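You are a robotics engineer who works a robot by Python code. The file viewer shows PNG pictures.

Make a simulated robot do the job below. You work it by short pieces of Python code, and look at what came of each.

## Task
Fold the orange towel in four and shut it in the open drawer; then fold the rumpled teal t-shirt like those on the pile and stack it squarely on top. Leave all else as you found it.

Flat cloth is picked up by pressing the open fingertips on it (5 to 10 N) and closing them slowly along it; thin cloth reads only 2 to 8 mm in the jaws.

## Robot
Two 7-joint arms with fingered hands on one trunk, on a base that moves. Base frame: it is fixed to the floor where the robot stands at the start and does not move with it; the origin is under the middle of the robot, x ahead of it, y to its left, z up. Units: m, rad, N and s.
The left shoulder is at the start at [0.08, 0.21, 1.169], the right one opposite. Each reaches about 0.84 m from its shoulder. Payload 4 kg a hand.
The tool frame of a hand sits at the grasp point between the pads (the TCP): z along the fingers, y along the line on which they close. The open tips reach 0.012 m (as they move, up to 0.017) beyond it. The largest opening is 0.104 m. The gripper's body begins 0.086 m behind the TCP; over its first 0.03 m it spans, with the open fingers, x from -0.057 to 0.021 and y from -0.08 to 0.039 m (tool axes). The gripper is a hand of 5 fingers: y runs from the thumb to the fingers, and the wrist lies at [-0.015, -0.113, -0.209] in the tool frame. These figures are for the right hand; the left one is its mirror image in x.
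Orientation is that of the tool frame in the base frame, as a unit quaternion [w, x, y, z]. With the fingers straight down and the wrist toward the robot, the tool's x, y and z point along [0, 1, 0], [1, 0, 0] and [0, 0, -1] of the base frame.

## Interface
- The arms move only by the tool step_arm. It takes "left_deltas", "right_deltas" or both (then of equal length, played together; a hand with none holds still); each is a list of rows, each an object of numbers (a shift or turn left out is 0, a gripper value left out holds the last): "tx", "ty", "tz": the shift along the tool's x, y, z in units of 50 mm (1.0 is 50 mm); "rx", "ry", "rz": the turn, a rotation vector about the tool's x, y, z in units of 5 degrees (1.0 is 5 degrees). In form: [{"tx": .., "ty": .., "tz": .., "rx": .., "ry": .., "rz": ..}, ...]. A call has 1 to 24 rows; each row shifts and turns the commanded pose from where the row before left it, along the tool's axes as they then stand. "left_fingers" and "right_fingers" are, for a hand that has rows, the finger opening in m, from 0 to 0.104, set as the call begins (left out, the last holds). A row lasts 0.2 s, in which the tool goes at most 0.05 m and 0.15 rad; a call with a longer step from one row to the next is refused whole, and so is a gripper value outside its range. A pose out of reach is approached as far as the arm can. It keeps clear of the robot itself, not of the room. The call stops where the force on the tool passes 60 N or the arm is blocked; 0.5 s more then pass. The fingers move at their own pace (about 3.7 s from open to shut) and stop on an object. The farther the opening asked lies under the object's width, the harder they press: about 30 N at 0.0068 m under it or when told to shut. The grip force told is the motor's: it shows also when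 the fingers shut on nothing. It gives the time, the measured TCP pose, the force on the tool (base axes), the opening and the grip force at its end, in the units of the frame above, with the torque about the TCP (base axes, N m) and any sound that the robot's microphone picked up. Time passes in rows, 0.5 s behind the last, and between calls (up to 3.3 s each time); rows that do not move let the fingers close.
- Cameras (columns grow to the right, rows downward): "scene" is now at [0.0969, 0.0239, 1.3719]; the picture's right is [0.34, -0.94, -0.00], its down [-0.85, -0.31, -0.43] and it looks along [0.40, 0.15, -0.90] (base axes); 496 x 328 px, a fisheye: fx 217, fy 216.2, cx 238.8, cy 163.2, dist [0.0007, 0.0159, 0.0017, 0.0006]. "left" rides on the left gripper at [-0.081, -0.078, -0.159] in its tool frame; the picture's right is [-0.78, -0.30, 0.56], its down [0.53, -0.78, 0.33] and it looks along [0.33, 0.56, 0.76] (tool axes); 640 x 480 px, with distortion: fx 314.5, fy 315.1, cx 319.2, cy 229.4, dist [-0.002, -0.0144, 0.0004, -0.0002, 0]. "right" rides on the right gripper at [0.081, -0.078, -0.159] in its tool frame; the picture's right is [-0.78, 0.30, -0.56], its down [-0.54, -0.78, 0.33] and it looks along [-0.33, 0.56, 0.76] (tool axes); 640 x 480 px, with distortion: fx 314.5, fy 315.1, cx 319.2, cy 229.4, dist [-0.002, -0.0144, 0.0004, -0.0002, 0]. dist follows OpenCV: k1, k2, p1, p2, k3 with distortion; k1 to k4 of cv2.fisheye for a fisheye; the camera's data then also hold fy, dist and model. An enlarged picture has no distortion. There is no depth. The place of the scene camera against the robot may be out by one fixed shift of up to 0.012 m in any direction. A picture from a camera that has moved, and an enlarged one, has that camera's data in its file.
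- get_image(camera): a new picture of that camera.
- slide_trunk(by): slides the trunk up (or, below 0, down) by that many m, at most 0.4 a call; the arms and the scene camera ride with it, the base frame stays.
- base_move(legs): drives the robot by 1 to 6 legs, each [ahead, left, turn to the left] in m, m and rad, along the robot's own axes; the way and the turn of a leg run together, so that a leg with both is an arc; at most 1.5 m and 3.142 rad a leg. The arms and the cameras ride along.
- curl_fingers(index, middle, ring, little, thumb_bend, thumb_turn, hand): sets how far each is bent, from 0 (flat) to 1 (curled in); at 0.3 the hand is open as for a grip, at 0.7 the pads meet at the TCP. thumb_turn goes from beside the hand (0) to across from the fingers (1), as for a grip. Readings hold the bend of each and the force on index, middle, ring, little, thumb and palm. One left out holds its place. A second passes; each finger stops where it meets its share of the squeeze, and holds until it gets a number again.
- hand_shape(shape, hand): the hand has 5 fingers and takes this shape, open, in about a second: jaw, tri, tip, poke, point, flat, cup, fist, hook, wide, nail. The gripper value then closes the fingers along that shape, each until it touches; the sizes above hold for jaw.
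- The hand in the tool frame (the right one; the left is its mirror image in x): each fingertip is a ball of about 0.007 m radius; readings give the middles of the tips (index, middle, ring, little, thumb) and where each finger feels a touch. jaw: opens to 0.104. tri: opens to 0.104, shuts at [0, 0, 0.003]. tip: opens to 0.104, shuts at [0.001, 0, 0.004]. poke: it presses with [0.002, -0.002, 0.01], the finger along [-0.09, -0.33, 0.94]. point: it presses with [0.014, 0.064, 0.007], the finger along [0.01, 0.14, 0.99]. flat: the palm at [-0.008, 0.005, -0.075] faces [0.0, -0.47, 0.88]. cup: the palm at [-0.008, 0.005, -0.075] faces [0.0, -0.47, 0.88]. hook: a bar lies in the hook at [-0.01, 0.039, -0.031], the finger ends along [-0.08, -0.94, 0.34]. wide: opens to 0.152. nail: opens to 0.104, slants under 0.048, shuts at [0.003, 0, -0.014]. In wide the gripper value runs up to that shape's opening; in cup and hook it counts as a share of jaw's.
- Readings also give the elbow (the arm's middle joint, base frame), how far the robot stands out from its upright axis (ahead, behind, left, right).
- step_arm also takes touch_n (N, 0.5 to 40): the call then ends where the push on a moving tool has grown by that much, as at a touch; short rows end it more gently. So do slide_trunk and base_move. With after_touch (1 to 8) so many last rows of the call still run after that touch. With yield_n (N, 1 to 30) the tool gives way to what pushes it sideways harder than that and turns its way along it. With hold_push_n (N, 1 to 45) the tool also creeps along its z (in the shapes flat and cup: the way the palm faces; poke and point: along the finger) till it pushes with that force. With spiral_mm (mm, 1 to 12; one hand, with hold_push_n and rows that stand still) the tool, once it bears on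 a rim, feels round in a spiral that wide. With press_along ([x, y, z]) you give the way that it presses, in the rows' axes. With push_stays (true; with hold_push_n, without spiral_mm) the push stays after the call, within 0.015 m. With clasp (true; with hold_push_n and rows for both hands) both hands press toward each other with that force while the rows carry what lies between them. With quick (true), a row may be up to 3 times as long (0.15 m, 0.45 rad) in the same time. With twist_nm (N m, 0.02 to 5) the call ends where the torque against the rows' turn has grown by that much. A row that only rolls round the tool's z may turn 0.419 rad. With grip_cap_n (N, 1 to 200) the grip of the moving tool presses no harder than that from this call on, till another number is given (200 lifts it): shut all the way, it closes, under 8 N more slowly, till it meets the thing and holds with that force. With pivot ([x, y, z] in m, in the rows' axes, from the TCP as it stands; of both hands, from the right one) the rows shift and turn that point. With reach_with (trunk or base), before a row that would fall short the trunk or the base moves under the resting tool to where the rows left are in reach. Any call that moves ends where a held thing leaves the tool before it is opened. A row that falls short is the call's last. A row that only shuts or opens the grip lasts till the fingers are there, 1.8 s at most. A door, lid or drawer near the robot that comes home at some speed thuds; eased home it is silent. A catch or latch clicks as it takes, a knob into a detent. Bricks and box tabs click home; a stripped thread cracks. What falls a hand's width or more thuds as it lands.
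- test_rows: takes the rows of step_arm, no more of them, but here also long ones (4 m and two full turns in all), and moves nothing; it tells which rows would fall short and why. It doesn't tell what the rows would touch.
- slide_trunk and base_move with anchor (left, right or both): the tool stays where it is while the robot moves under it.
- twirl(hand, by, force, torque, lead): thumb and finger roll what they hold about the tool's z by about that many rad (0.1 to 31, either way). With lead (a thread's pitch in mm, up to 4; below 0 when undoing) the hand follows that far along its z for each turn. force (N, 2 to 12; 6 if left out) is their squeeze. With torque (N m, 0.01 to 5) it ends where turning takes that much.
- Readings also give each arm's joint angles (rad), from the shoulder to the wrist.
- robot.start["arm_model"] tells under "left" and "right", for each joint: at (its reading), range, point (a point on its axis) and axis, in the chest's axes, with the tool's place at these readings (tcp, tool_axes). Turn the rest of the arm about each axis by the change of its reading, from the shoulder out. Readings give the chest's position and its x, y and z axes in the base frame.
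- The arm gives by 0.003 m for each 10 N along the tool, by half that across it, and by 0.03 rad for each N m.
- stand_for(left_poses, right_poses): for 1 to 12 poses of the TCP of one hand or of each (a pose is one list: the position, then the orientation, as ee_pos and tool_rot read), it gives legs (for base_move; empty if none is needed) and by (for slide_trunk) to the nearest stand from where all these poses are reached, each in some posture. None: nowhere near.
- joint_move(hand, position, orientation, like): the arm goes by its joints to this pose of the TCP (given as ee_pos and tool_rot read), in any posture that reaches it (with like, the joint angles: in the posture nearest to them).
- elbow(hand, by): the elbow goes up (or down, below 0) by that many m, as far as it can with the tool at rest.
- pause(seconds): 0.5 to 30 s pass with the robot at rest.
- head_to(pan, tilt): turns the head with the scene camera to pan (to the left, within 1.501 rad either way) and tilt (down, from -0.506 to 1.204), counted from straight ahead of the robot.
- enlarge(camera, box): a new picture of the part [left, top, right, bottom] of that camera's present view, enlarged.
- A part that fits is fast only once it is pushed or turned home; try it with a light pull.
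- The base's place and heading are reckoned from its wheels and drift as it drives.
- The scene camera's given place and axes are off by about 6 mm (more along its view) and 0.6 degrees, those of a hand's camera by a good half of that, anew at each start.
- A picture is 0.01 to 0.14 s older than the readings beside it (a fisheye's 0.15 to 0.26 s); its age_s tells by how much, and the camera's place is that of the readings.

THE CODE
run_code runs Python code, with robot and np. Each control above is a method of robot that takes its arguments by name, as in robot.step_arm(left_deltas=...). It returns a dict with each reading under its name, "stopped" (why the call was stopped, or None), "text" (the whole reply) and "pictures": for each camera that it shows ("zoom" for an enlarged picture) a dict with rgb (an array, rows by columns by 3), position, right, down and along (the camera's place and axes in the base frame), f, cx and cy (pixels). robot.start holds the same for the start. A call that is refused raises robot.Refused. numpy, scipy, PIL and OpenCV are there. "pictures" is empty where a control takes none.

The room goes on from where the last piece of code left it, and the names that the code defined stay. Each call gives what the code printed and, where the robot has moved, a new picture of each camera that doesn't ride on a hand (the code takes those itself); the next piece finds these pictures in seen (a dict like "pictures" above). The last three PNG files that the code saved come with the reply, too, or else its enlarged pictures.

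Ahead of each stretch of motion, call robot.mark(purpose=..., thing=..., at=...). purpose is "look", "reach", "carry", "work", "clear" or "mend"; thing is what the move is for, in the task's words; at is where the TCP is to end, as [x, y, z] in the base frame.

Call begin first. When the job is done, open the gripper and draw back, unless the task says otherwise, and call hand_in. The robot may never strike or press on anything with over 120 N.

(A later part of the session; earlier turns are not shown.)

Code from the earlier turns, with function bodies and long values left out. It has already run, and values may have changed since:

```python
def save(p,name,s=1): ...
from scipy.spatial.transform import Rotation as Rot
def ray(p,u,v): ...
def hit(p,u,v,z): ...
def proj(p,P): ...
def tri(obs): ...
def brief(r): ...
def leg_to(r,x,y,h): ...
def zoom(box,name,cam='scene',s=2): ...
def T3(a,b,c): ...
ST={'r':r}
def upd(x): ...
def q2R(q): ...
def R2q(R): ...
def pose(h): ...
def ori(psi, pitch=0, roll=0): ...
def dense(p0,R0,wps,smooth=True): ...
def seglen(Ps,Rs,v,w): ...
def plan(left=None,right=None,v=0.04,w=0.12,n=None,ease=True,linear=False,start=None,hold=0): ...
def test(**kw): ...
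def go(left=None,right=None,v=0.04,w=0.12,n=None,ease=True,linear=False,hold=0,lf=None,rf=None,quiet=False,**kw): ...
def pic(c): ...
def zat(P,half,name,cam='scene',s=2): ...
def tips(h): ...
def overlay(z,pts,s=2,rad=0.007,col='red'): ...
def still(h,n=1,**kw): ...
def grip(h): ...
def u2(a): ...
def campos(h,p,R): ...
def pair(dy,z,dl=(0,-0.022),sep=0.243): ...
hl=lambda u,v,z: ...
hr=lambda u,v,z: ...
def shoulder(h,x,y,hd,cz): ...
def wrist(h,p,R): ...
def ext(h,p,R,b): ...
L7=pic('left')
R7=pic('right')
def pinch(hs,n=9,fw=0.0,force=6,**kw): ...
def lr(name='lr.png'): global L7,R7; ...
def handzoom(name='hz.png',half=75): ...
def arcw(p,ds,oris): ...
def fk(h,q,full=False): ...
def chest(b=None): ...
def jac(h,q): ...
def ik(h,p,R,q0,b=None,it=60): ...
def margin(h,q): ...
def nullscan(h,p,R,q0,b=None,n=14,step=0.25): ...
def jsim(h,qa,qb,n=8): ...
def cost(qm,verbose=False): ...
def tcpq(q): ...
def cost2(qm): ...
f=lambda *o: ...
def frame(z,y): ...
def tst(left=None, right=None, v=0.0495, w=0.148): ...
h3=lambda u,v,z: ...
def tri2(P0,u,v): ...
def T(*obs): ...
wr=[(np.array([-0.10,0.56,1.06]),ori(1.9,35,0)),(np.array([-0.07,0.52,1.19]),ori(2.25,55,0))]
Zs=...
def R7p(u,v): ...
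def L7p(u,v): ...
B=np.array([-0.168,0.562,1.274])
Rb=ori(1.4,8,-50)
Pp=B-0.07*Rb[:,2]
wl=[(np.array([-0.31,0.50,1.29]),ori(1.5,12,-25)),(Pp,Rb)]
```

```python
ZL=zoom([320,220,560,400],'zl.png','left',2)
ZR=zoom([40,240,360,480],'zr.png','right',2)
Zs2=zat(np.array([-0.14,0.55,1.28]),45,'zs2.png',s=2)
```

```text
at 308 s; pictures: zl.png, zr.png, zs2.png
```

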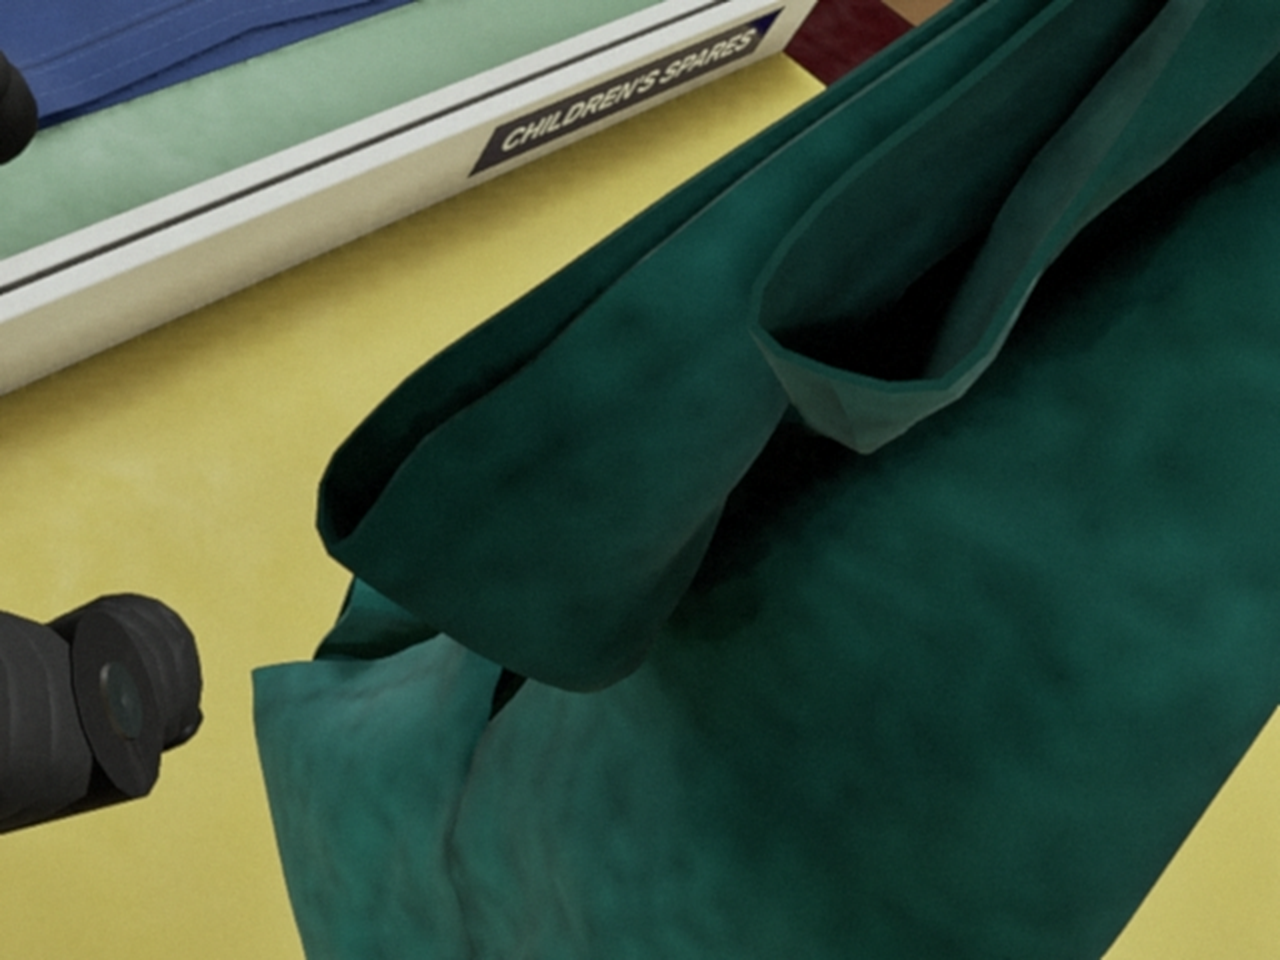

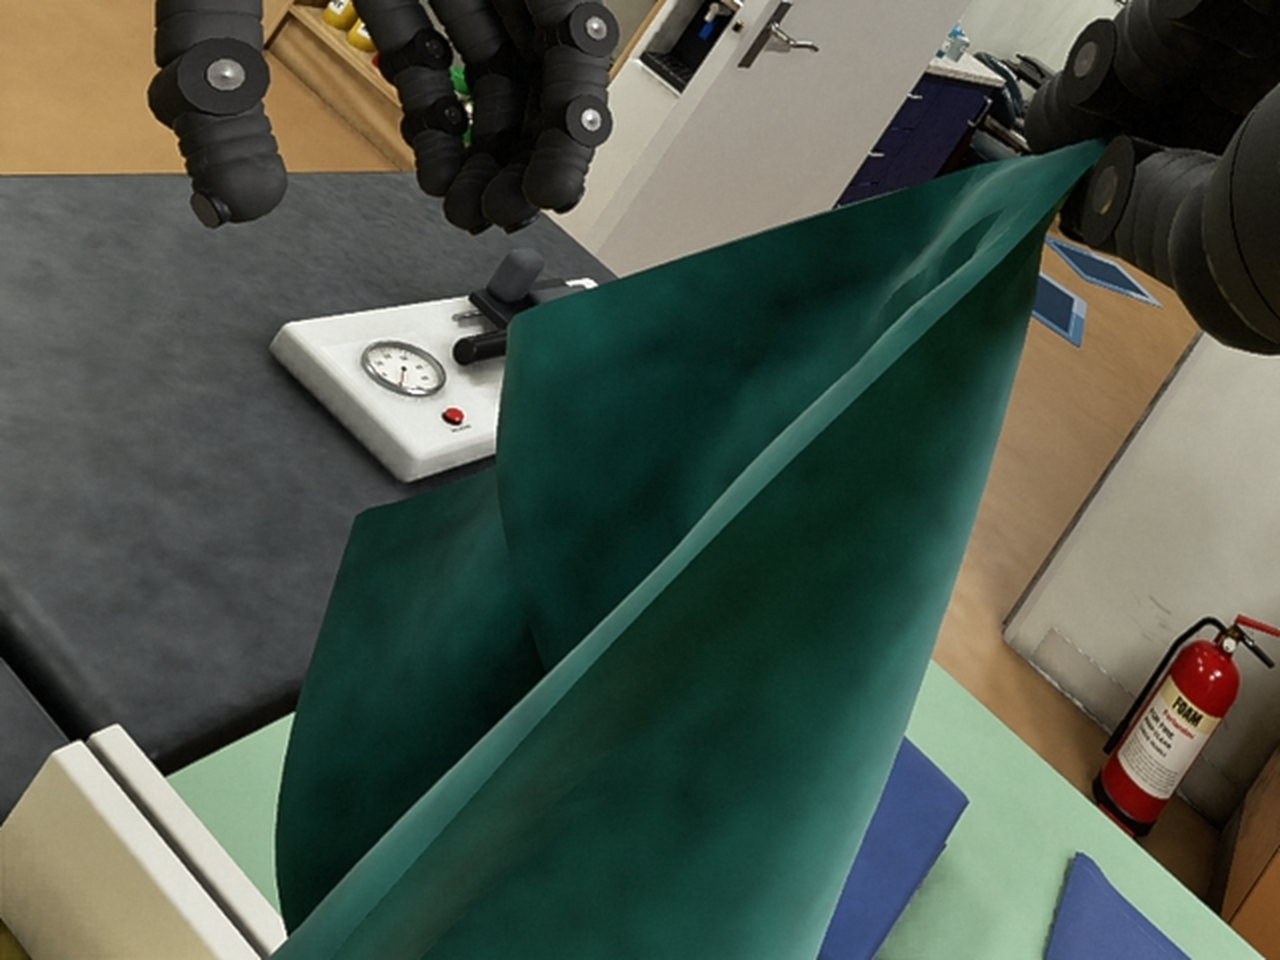

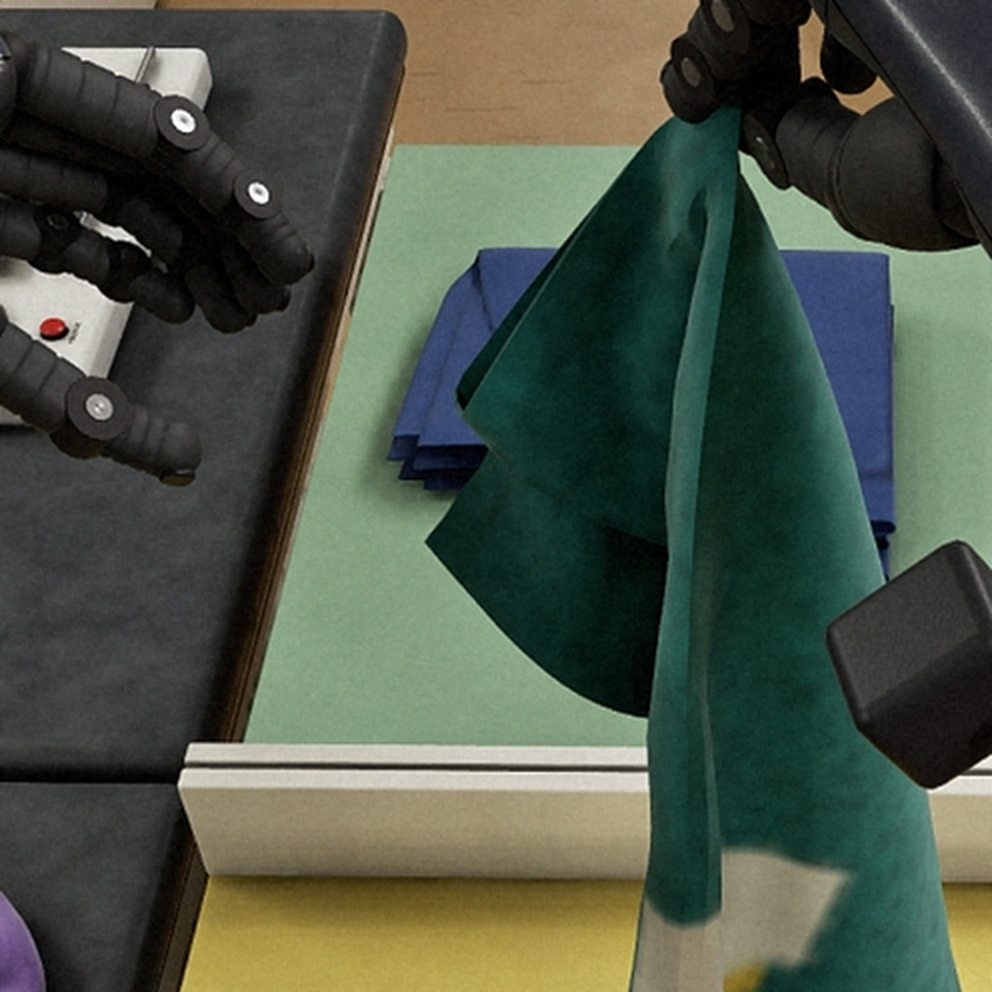

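```python
print(T((ZL,330,550),(ZR,357,515)),T((Zs2,427,542),(ZR,357,515)),T((Zs2,427,542),(ZL,330,550)))
print('seam',T((Zs2,540,680),(ZR,280,800)),T((Zs2,520,662),(ZL,520,672)),T((Zs2,480,610),(ZL,440,635)))
print('A',T((ZL,950,395),(ZR,510,322)),T((ZL,950,395),(Zs2,466,415)),T((ZL,757,330),(Zs2,457,390)))
```

```text
(array([-0.1682,  0.5463,  1.2753]), [0.0016, 0.0016]) (array([-0.1721,  0.5553,  1.2715]), [0.0013, 0.0013]) (array([-0.1699,  0.5457,  1.279 ]), [0.0024, 0.0024])
seam (array([-0.1395,  0.5378,  1.2383]), [0.0006, 0.0006]) (array([-0.1413,  0.5238,  1.2581]), [0.0012, 0.0012]) (array([-0.1541,  0.5325,  1.2668]), [0.0027, 0.0027])
A (array([-0.1393,  0.5094,  1.3467]), [0.0016, 0.0016]) (array([-0.1422,  0.5098,  1.3503]), [0.0032, 0.0032]) (array([-0.1489,  0.5271,  1.3439]), [0.0035, 0.0035])
at 308 s; pictures: none, as the robot has not moved
```

```python
Rb=ori(1.3,5,-50); Pb=np.array([-0.149,0.546,1.277])
wl=[(Pb-0.045*Rb[:,2],Rb),(Pb,Rb)]
if tst(left=wl):
    go(left=wl,v=0.025,lf=0.045)
    still('left',1,left_fingers=0.0)
    ZL=zoom([240,200,480,380],'zl.png','left',2)
    Zs2=zat(np.array([-0.14,0.55,1.28]),45,'zs2.png',s=2)
```

```text
every row is in reach
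{'t': 309.2, 'stopped': None, 'left_ee_pos': [-0.1488, 0.5466, 1.2767], 'left_ft_force': [-0.7, -5.0, 1.5], 'left_opening': 0.0439, 'right_ee_pos': [-0.0681, 0.52, 1.4254], 'right_ft_force': [-0.7, -2.4, -1.2], 'right_opening': 0.0, 'robot x, y, heading': [-0.0, -0.025, 1.669]}
  > left joints allow a turn about the tool's z of: [1.222, -2.269]
left err [ 0.0002  0.0006 -0.0003] roterr 0.3 rows 5
{'t': 311.9, 'stopped': None, 'left_ee_pos': [-0.1491, 0.5467, 1.2771], 'left_ft_force': [-0.5, -4.8, 1.7], 'left_opening': 0.0, 'right_ee_pos': [-0.0682, 0.52, 1.4253], 'right_ft_force': [-0.8, -2.5, -1.4], 'right_opening': 0.0, 'robot x, y, heading': [-0.0, -0.025, 1.669]}
  > left joints allow a turn about the tool's z of: [1.222, -2.269]
at 314 s; pictures: scene, zl.png, zs2.png
```

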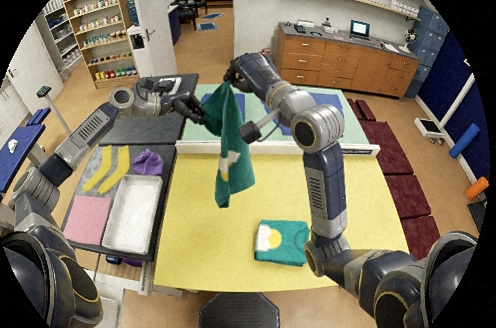

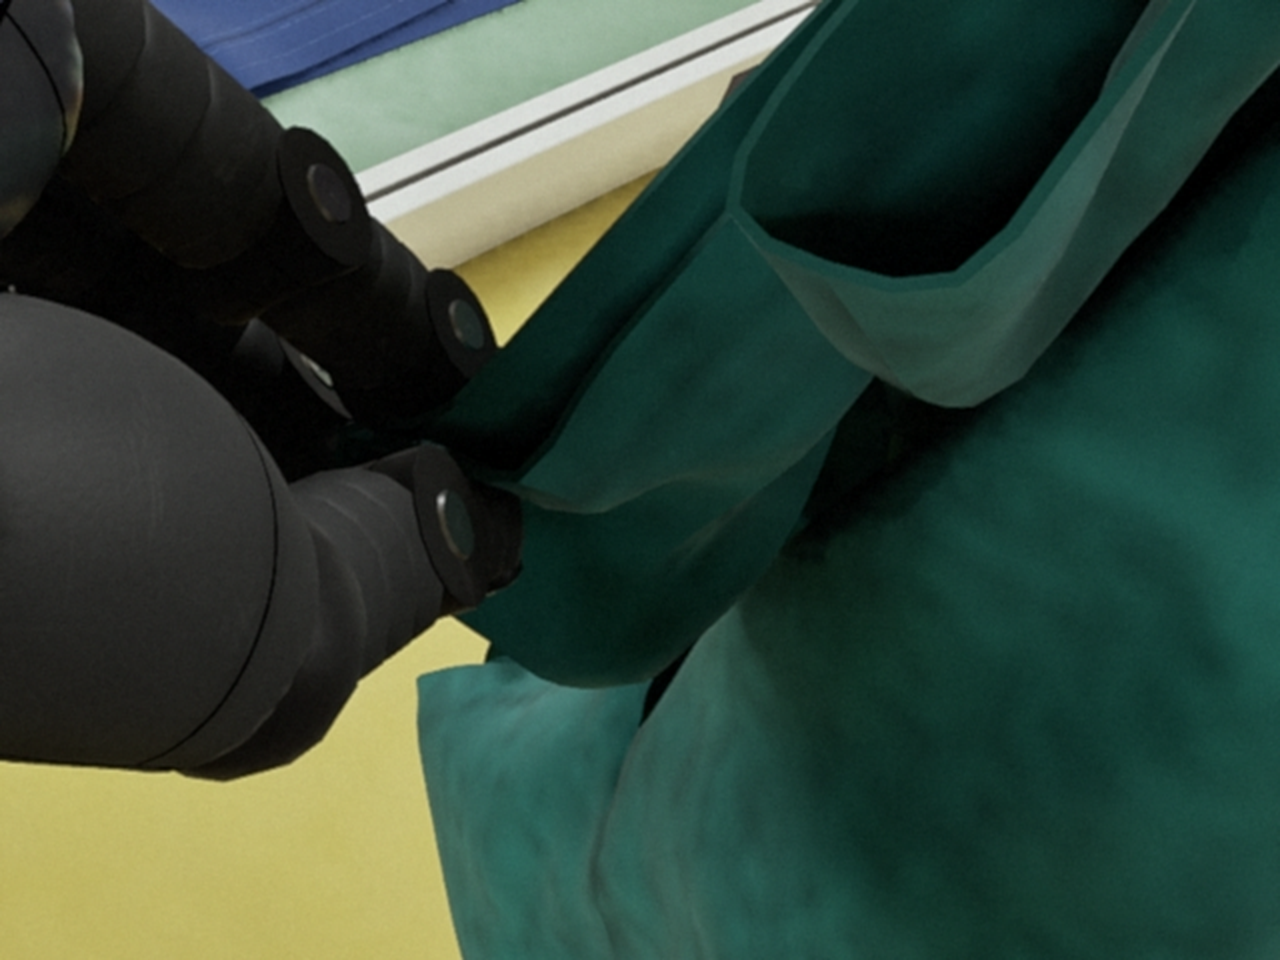

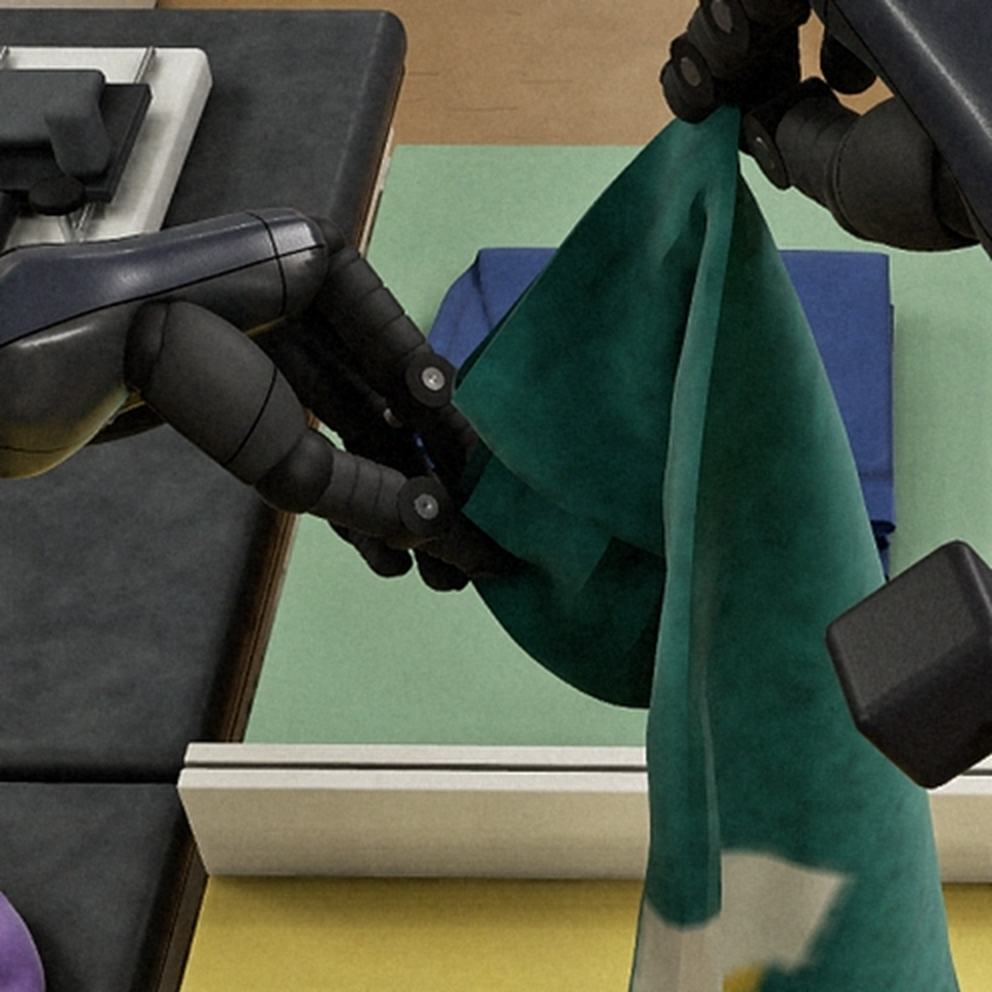

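```python
pr,Rr=pose('right')
wl=[(np.array([-0.14,0.53,1.45]),ori(1.4,20,-45))]
wr=[(np.array([-0.025,0.50,1.35]),ori(2.15,40,15))]
wr2=[(np.array([0.03,0.47,1.33]),ori(2.05,30,28)),(np.array([0.07,0.45,1.27]),ori(1.9,10,45))]
if tst(left=wl+wl+wl,right=wr+wr2):
    robot.mark(purpose='work',thing='teal t-shirt',at=[-0.14,0.53,1.45])
    go(left=wl,right=wr,v=0.03)
    still('right',1,right_fingers=0.04)
    x=go(right=wr2,v=0.035,rf=0.055); print(np.round(x['left_joint angles'],2),np.round(x['right_joint angles'],2))
```

```text
every row is in reach
{'t': 315.8, 'stopped': None, 'left_ee_pos': [-0.1399, 0.5294, 1.4492], 'left_ft_force': [0.4, -3.5, -3.4], 'left_opening': 0.0, 'right_ee_pos': [-0.0243, 0.4998, 1.3498], 'right_ft_force': [-3.1, -1.4, -0.3], 'right_opening': 0.0, 'robot x, y, heading': [-0.0, -0.025, 1.669]}
  > left joints allow a turn about the tool's z of: [1.92, 0.0]
  > right joints allow a turn about the tool's z of: [3.142, -3.491]
left err [ 0.0001 -0.0006 -0.0008] roterr 0.2 rows 8
right err [ 0.0007 -0.0002 -0.0002] roterr 0.1 rows 8
{'t': 317.1, 'stopped': None, 'left_ee_pos': [-0.14, 0.5292, 1.4504], 'left_ft_force': [-0.4, -3.0, -1.7], 'left_opening': 0.0, 'right_ee_pos': [-0.0245, 0.5003, 1.3498], 'right_ft_force': [-1.6, -2.1, -1.2], 'right_opening': 0.0412, 'robot x, y, heading': [-0.0, -0.025, 1.669]}
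  > right joints allow a turn about the tool's z of: [3.142, -3.491]
{'t': 319.5, 'stopped': None, 'left_ee_pos': [-0.1396, 0.5293, 1.4502], 'left_ft_force': [-0.5, -3.2, -1.9], 'left_opening': 0.0, 'right_ee_pos': [0.0706, 0.4502, 1.2699], 'right_ft_force': [-2.9, 0.4, -1.0], 'right_opening': 0.0541, 'robot x, y, heading': [-0.0, -0.025, 1.669]}
  > right joints allow a turn about the tool's z of: [3.142, -3.142]
right err [ 0.0006  0.0002 -0.0001] roterr 0.4 rows 8
[ 0.97  1.63 -1.34  1.59  2.09 -0.62  0.3 ] [ 0.32  0.38 -0.01  1.92  1.   -1.64  0.1 ]
at 320 s; pictures: scene
```

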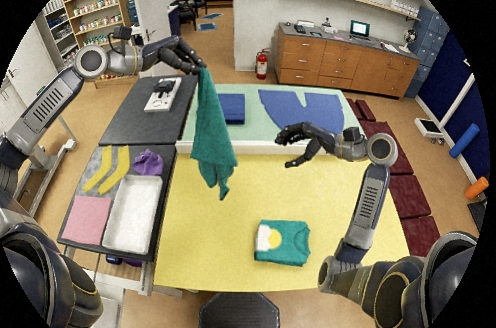

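```python
Zs=zat(np.array([-0.12,0.52,1.18]),80,'zs.png',s=2)
lr()
```

```text
at 320 s; pictures: zs.png, lr.png
```

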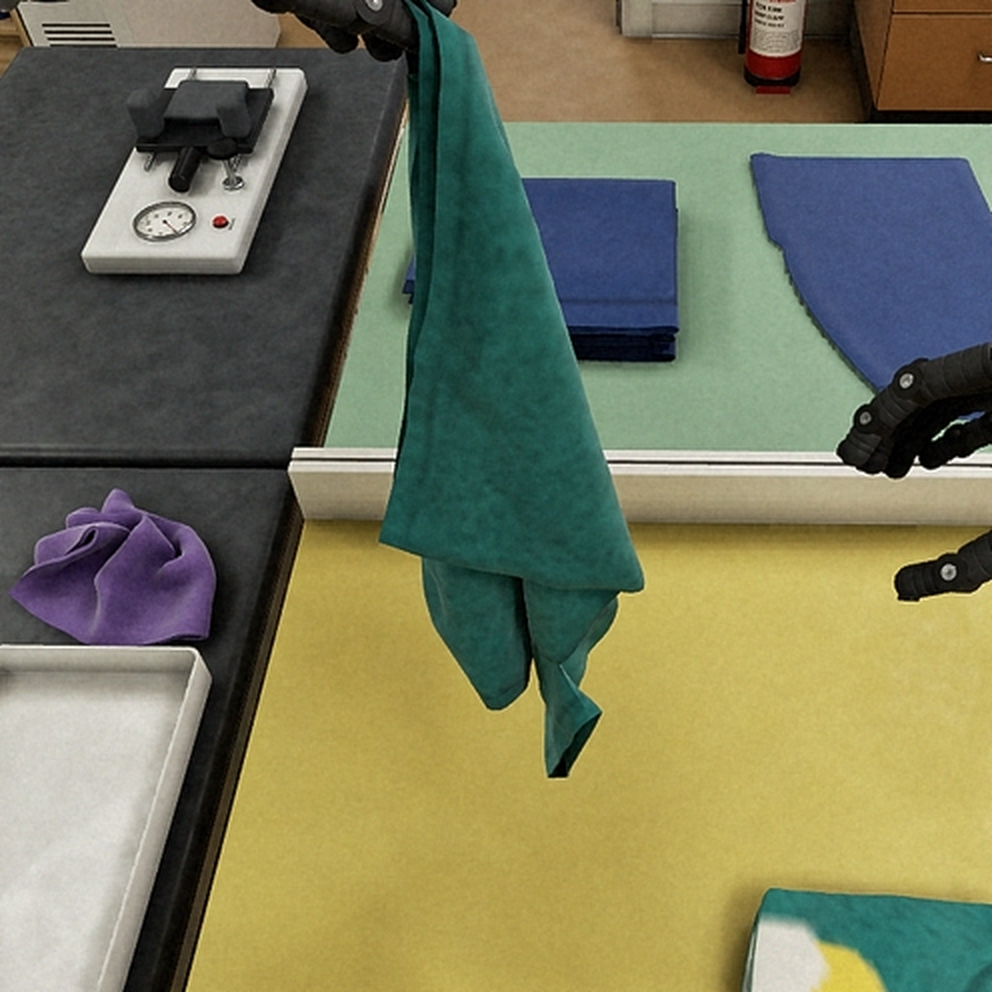

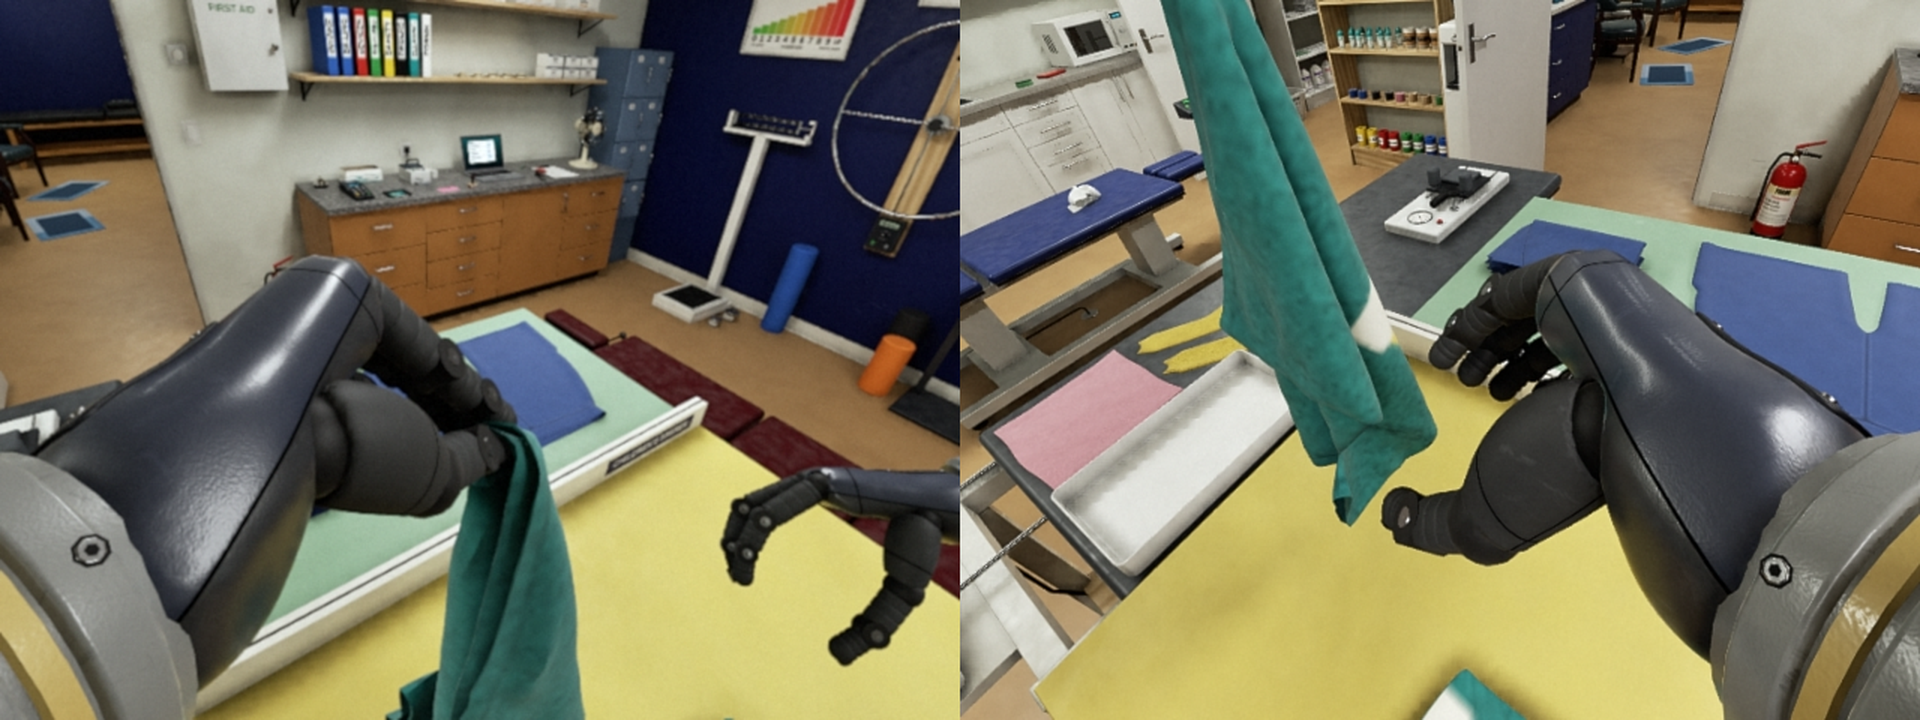

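```python
A,e=T((Zs,380,542),R7p(1222,328)); F,e2=T((Zs,641,588),R7p(1379,420)); print(A,e,F,e2, np.degrees(np.arctan2(*(A-F)[[1,0]])))
print('cuff',T((Zs,560,776),R7p(1350,524)),T((Zs,497,708),R7p(1325,464)))
pl,Rl=pose('left'); print(np.linalg.norm(A-pl))
for P_,R_ in [(np.array([-0.16,0.55,1.45]),ori(2.35,25,-45)),(np.array([-0.16,0.55,1.45]),ori(2.35,35,-25)),(np.array([-0.18,0.55,1.45]),ori(2.6,25,-45))]:
    print(tst(left=[(P_,R_)]),wrist('left',P_,R_).round(2),campos('left',P_,R_).round(2))
print(robot.start['arm_model']['left'].keys() if isinstance(robot.start['arm_model']['left'],dict) else '')
print([ (j['range']) for j in robot.start['arm_model']['left']['joints']] if 'joints' in robot.start['arm_model']['left'] else robot.start['arm_model']['left'])
```

```text
[-0.1912  0.4812  1.1901] [0.002, 0.002] [-0.0527  0.5106  1.1309] [0.0008, 0.0008] -168.01547046068706
cuff (array([-0.1048,  0.4744,  0.9589]), [0.0008, 0.0008]) (array([-0.1474,  0.4944,  1.0089]), [0.0004, 0.0004])
0.26949615952736694
every row is in reach
True [-0.16  0.32  1.53] [-0.1   0.41  1.57]
every row is in reach
True [-0.09  0.34  1.54] [-0.04  0.44  1.55]
every row is in reach
True [-0.12  0.33  1.53] [-0.09  0.43  1.57]
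dict_keys(['at', 'range', 'point', 'axis', 'slides', 'tcp', 'tool_axes'])
{'at': [-0.00105, 0.07697, 0.10245, 2.11063, 0.05428, -1.54409, -0.08639], 'range': [[-1.8675, 1.8675], [-1.15192, 2.16421], [-2.56563, 2.56563], [0.03491, 2.56563], [-2.86234, 2.86234], [-2.00713, 2.00713], [-3.00197, 3.00197]], 'point': [[0.0779, 0.2099, 0.0702], [0.0781, 0.2099, 0.0002], [0.0851, 0.2099, -0.0895], [0.0818, 0.2079, -0.3004], [0.148, 0.2152, -0.2285], [0.3134, 0.2329, -0.1103], [0.3556, 0.2329, -0.1661]], 'axis': [[-0.0017, -0.0001, 1.0], [-0.0011, -1.0, -0.0001], [-0.0785, 0.0, 0.9969], [0.101, -0.9949, 0.0079], [-0.8104, -0.0869, -0.5794], [0.0695, -0.9962, 0.0522], [-0.6032, -0.0003, 0.7976]], 'slides': [False, False, False, False, False, False, False], 'tcp': [0.4272, 0.2179, -0.3193], 'tool_axes': [[-0.0006, 1.0, -0.0001], [1.0, 0.0006, 0.0017], [0.0017, -0.0001, -1.0]]}
at 320 s; pictures: scene
```

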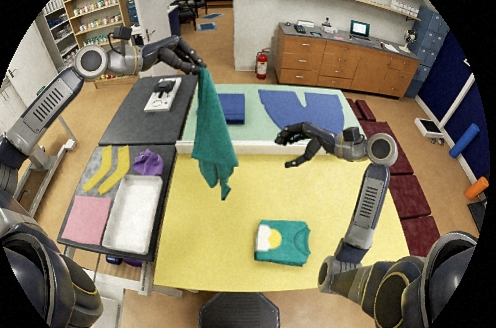

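```python
PL=np.array([-0.10,0.57,1.45]); RL=ori(2.6,22,-45)
Ae=PL+np.r_[Rot.from_euler('z',1.2).as_matrix()[:2,:2]@(A-pl)[:2],(A-pl)[2]]; print(Ae)
Ra=ori(0.35,0,62); Pp=Ae-0.085*Ra[:,2]
wl=[(np.array([-0.125,0.555,1.45]),ori(2.0,21,-45)),(PL,RL)]
wr=[(np.array([0.03,0.41,1.25]),ori(1.1,5,54)),(Pp,Ra)]
ok=tst(left=wl+[wl[-1]],right=wr+[(Ae+0.02*Ra[:,2],Ra)])
print(wrist('right',Ae,Ra).round(2),campos('right',Ae,Ra).round(2))
q=np.array(ST['r']['right_joint angles'])
for P_,R_ in wr+[(Ae,Ra)]:
    q,e,el=ik('right',P_,R_,q); print(q.round(2),el.round(2))
q=np.array(ST['r']['left_joint angles'])
for P_,R_ in wl:
    q,e,el=ik('left',P_,R_,q); print(q.round(2),el.round(2))
```

```text
[-0.07386658  0.50447738  1.1899    ]
right hand would fall short: row 3 (row 3: the arm would meet the other arm; short by 0.085 m and 0.0 rad; another posture of the arm reaches the last pose; with reach_with the robot looks for a place from which the rows are in reach)
[-0.11  0.29  1.27] [-0.11  0.38  1.34]
[ 0.05 -0.22 -0.35  2.35 -0.12 -1.    1.11] [ 0.21 -0.01  1.17]
[-0.27  0.41 -0.95  1.75 -0.92 -1.9   2.52] [0.18 0.18 1.18]
[-0.28  0.53 -0.89  1.45 -0.8  -1.71  2.66] [0.16 0.21 1.19]
[ 0.28  2.71 -2.64  1.87  3.01  0.36  0.66] [-0.27  0.13  1.74]
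[-0.63  2.62 -3.2   1.69  4.56  0.82 -0.22] [-0.15  0.15  1.73]
at 320 s; pictures: scene
```

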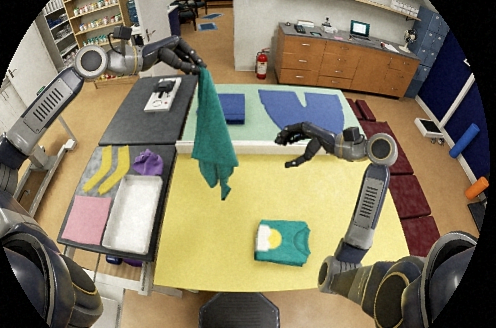

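```python
import io,contextlib,itertools
def qt(**k):
    f_=io.StringIO()
    with contextlib.redirect_stdout(f_): ok=tst(**k)
    return ok,f_.getvalue()[:150]
def best(h,P_,R_,q0,b=None):
    sc=nullscan(h,P_,R_,q0,b,n=8); sc=[s for s in sc if s[1]<1e-3]
    if not sc: return -9,None,None
    s=max(sc,key=lambda s:margin(h,s[0]).min()); return round(margin(h,s[0]).min(),2),s[0].round(2),s[2].round(2)
qL0=np.array([0.3,0.9,-0.3,1.8,1.0,-1.0,0.0]); qR0=np.array([-0.28,0.53,-0.89,1.45,-0.8,-1.71,2.66])
for (x_,y_),psi,(pi_,ro),rp in itertools.product([(-0.08,0.62),(0.0,0.62)],[2.35,2.6],[(15,-45),(20,-25)],[0.5]):
    PL=np.array([x_,y_,1.47]); RL=ori(psi,pi_,ro)
    Ae=PL+np.r_[Rot.from_euler('z',psi-1.4).as_matrix()[:2,:2]@(A-pl)[:2],(A-pl)[2]]
    Ra=ori(rp,10,65)
    mid=((pl+PL)/2,ori((1.4+psi)/2,18,(ro-45)/2))
    ok,s=qt(left=[mid,(PL,RL),(PL,RL)],right=[(np.array([0.06,0.43,1.25]),ori(1.2,10,54)),(Ae-0.085*Ra[:,2],Ra),(Ae+0.02*Ra[:,2],Ra)])
    print(x_,psi,pi_,ro,ok,best('left',PL,RL,qL0),best('right',Ae,Ra,qR0)[:2], '' if ok else s)
```

```text
-0.08 2.35 15 -45 True (np.float64(0.82), array([-1.  ,  1.35,  0.86,  1.52, -0.93, -1.11,  0.58]), array([0.02, 0.2 , 1.38])) (np.float64(0.69), array([-1.17,  0.42,  0.55,  1.44, -1.37, -1.04,  2.32])) 
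-0.08 2.35 20 -25 True (np.float64(0.76), array([-0.96,  1.41,  0.72,  1.28, -1.28, -1.24,  0.66]), array([0.02, 0.22, 1.4 ])) (np.float64(0.69), array([-1.17,  0.42,  0.55,  1.44, -1.37, -1.04,  2.32])) 
-0.08 2.6 15 -45 True (np.float64(0.85), array([-1.02,  1.31,  0.75,  1.41, -1.25, -1.13,  0.99]), array([0.02, 0.2 , 1.37])) (np.float64(0.71), array([-1.14,  0.38,  0.55,  1.48, -1.33, -1.01,  2.29])) 
-0.08 2.6 20 -25 True (np.float64(0.69), array([-0.99,  1.48,  0.77,  1.09, -1.63, -1.29,  1.01]), array([0.02, 0.21, 1.42])) (np.float64(0.71), array([-1.14,  0.38,  0.55,  1.48, -1.33, -1.01,  2.29])) 
0.0 2.35 15 -45 True (np.float64(0.82), array([-1.05,  1.31,  0.72,  1.37, -1.05, -1.12,  0.86]), array([0.02, 0.19, 1.37])) (np.float64(0.79), array([-1.03,  0.21,  0.49,  1.66, -1.18, -0.98,  2.21])) 
0.0 2.35 20 -25 True (np.float64(0.69), array([-1.06,  1.47,  0.74,  1.08, -1.47, -1.23,  0.89]), array([0.04, 0.19, 1.42])) (np.float64(0.79), array([-1.03,  0.21,  0.49,  1.66, -1.18, -0.98,  2.21])) 
0.0 2.6 15 -45 True (np.float64(0.79), array([-1.04,  1.31,  0.6 ,  1.22, -1.33, -1.22,  1.25]), array([0.02, 0.19, 1.37])) (np.float64(0.82), array([-0.98,  0.19,  0.49,  1.69, -1.14, -0.95,  2.19])) 
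0.0 2.6 20 -25 True (np.float64(0.6), array([-1.05,  1.56,  0.81,  0.83, -1.8 , -1.35,  1.25]), array([0.04, 0.2 , 1.44])) (np.float64(0.82), array([-0.98,  0.19,  0.49,  1.69, -1.14, -0.95,  2.19]))
at 320 s; pictures: scene
```

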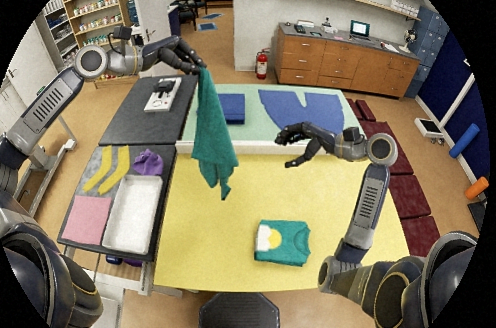

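```python
PL=np.array([-0.05,0.62,1.47]); RL=ori(2.5,15,-45)
Ae=PL+np.r_[Rot.from_euler('z',1.1).as_matrix()[:2,:2]@(A-pl)[:2],(A-pl)[2]]; print(Ae)
Ra=ori(0.5,10,65)
wl=[((pl+PL)/2,ori(1.95,18,-45)),(PL,RL)]
wr=[(np.array([0.06,0.44,1.255]),ori(1.2,10,55)),(Ae-0.085*Ra[:,2],Ra)]
t=test(left=wl,right=wr,v=0.03,w=0.11)
if 'every row is in reach' in t['text']:
    robot.mark(purpose='reach',thing='teal t-shirt',at=Ae.tolist())
    x=go(left=wl,right=wr,v=0.03,w=0.11,rf=0.07); print(np.round(x['left_joint angles'],2),np.round(x['right_joint angles'],2))
```

```text
[-0.03053849  0.55219573  1.2099    ]
15 rows: every row is in reach
left fingertips at the last pose, as now bent (base frame): [[-0.049, 0.628, 1.473], [-0.057, 0.619, 1.461], [-0.067, 0.608, 1.45], [-0.079, 0.593, 1.45], [-0.047, 0.619, 1.466]]
right fingertips at the last pose, as now bent (base frame): [[0.026, 0.503, 1.255], [0.033, 0.498, 1.24], [0.04, 0.49, 1.227], [0.051, 0.477, 1.219], [-0.031, 0.468, 1.238]]
{'t': 325.1, 'stopped': None, 'left_ee_pos': [-0.051, 0.6207, 1.4694], 'left_ft_force': [0.7, 0.2, -4.0], 'left_opening': 0.0, 'right_ee_pos': [0.0002, 0.4824, 1.2451], 'right_ft_force': [0.7, -1.9, -4.1], 'right_opening': 0.0681, 'robot x, y, heading': [-0.0, -0.025, 1.669]}
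  > left joints allow a turn about the tool's z of: [1.396, -1.745]
  > right joints allow a turn about the tool's z of: [4.014, -1.222]
left err [-0.001   0.0007 -0.0006] roterr 0.3 rows 15
right err [-0.0007  0.0008 -0.0002] roterr 0.2 rows 15
[ 0.12  1.65 -1.24  1.41  0.43 -1.62  2.06] [-0.05  0.16 -0.83  1.88 -1.1  -1.38  2.24]
at 325 s; pictures: scene
```

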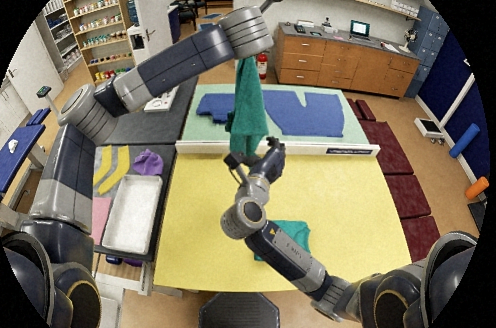

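```python
Zs=zat(Ae,50,'zs.png',s=2)
lr()
```

```text
at 327 s; pictures: zs.png, lr.png
```

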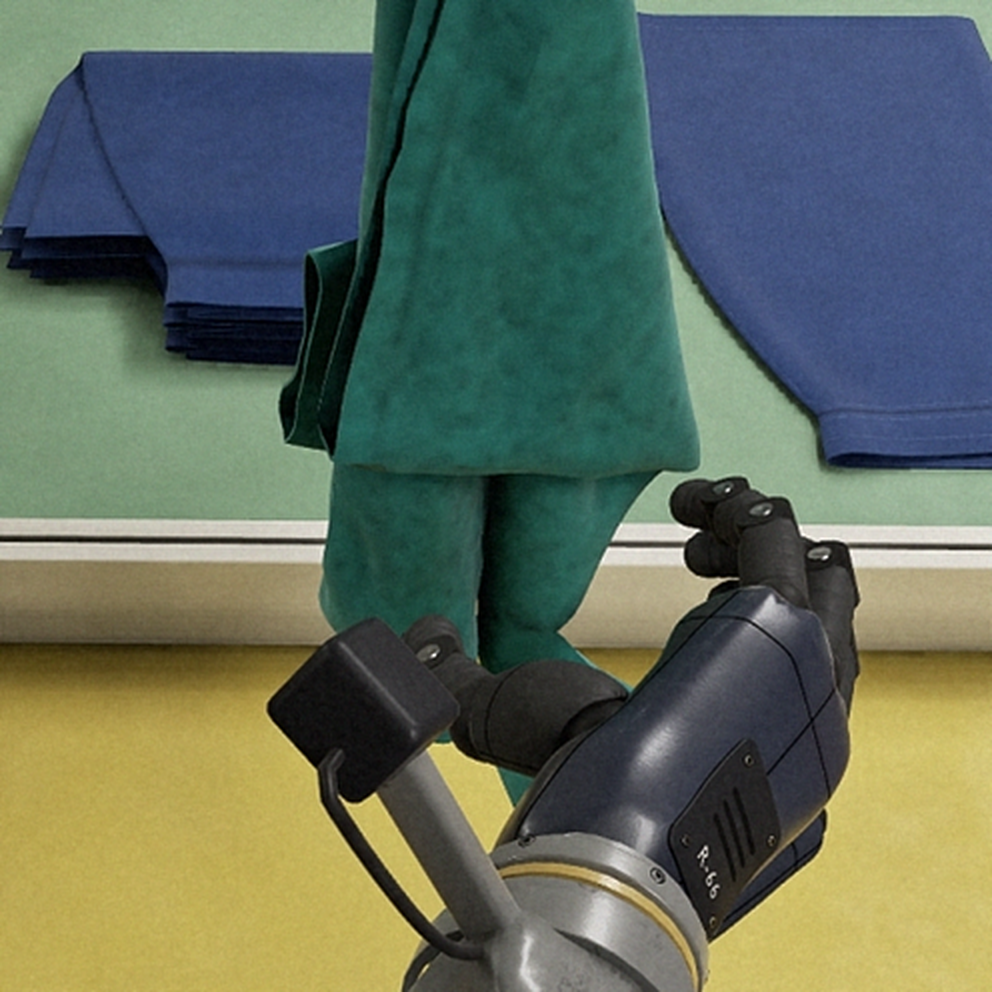

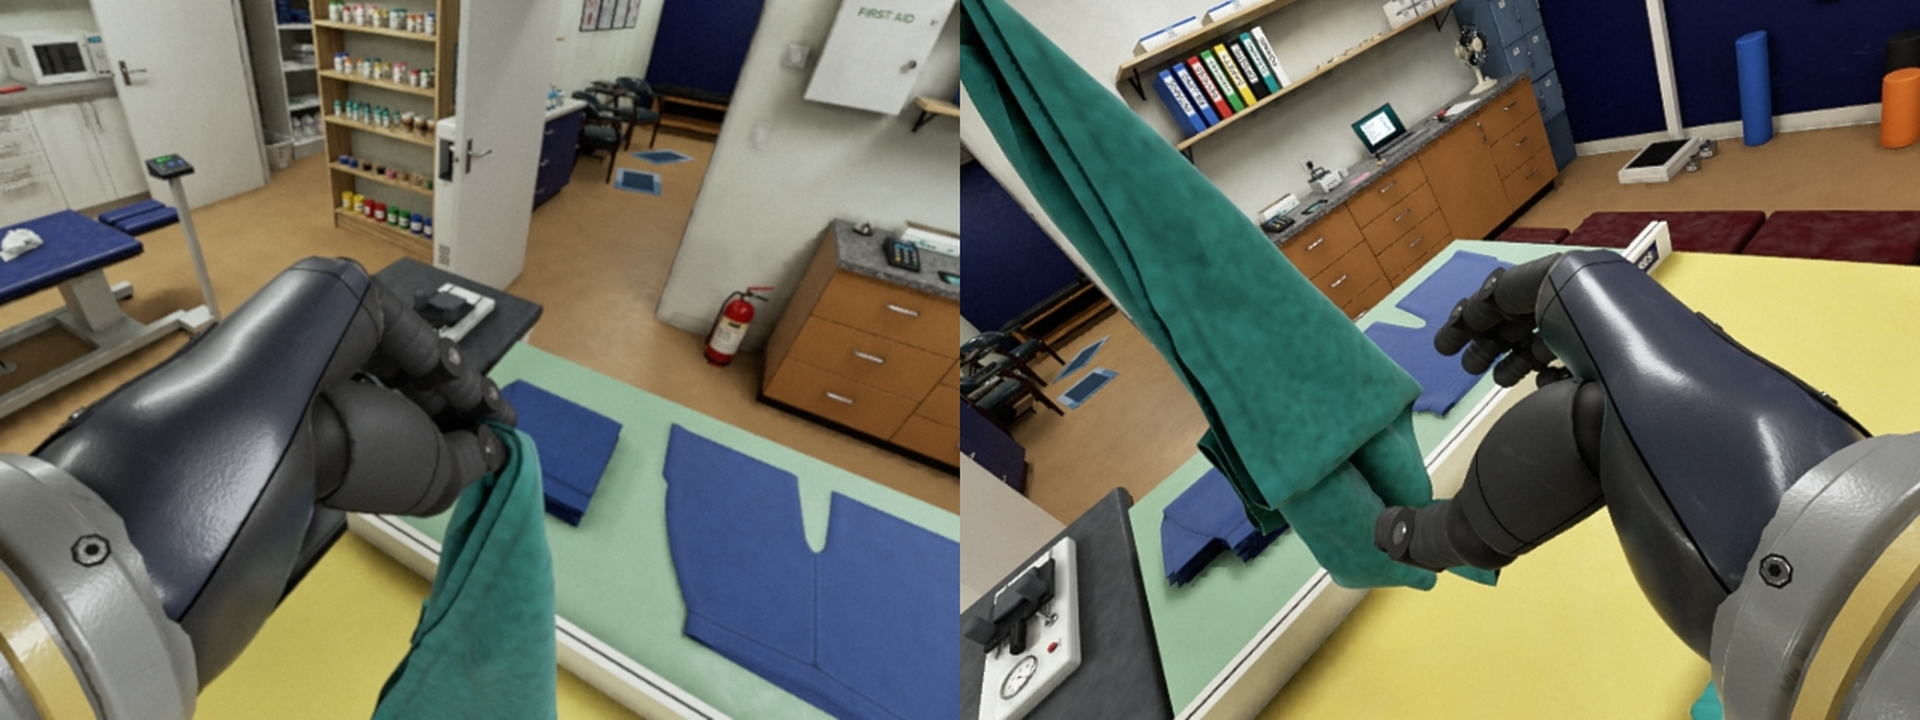

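```python
Zs=zat(Ae,50,'zs.png',s=2); lr()
A,e=T((Zs,333,461),R7p(1272,507)); F,e2=T((Zs,699,469),R7p(1423,390)); print(A,e,F,e2, np.degrees(np.arctan2(*(A-F)[[1,0]])))
print('cuff',T((Zs,307,252),R7p(1200,445)),T((Zs,287,443),R7p(1265,533)))
print('hem',T((Zs,385,195),R7p(1165,335)))
```

```text
[-0.0836  0.5912  1.1915] [0.0031, 0.0031] [0.043  0.6231 1.1638] [0.0038, 0.0038] -165.85731827533374
cuff (array([-0.1017,  0.6734,  1.2139]), [0.0038, 0.0038]) (array([-0.1149,  0.676 ,  1.117 ]), [0.0029, 0.0029])
hem (array([-0.0619,  0.5776,  1.3126]), [0.0042, 0.0042])
at 327 s; pictures: zs.png, lr.png
```

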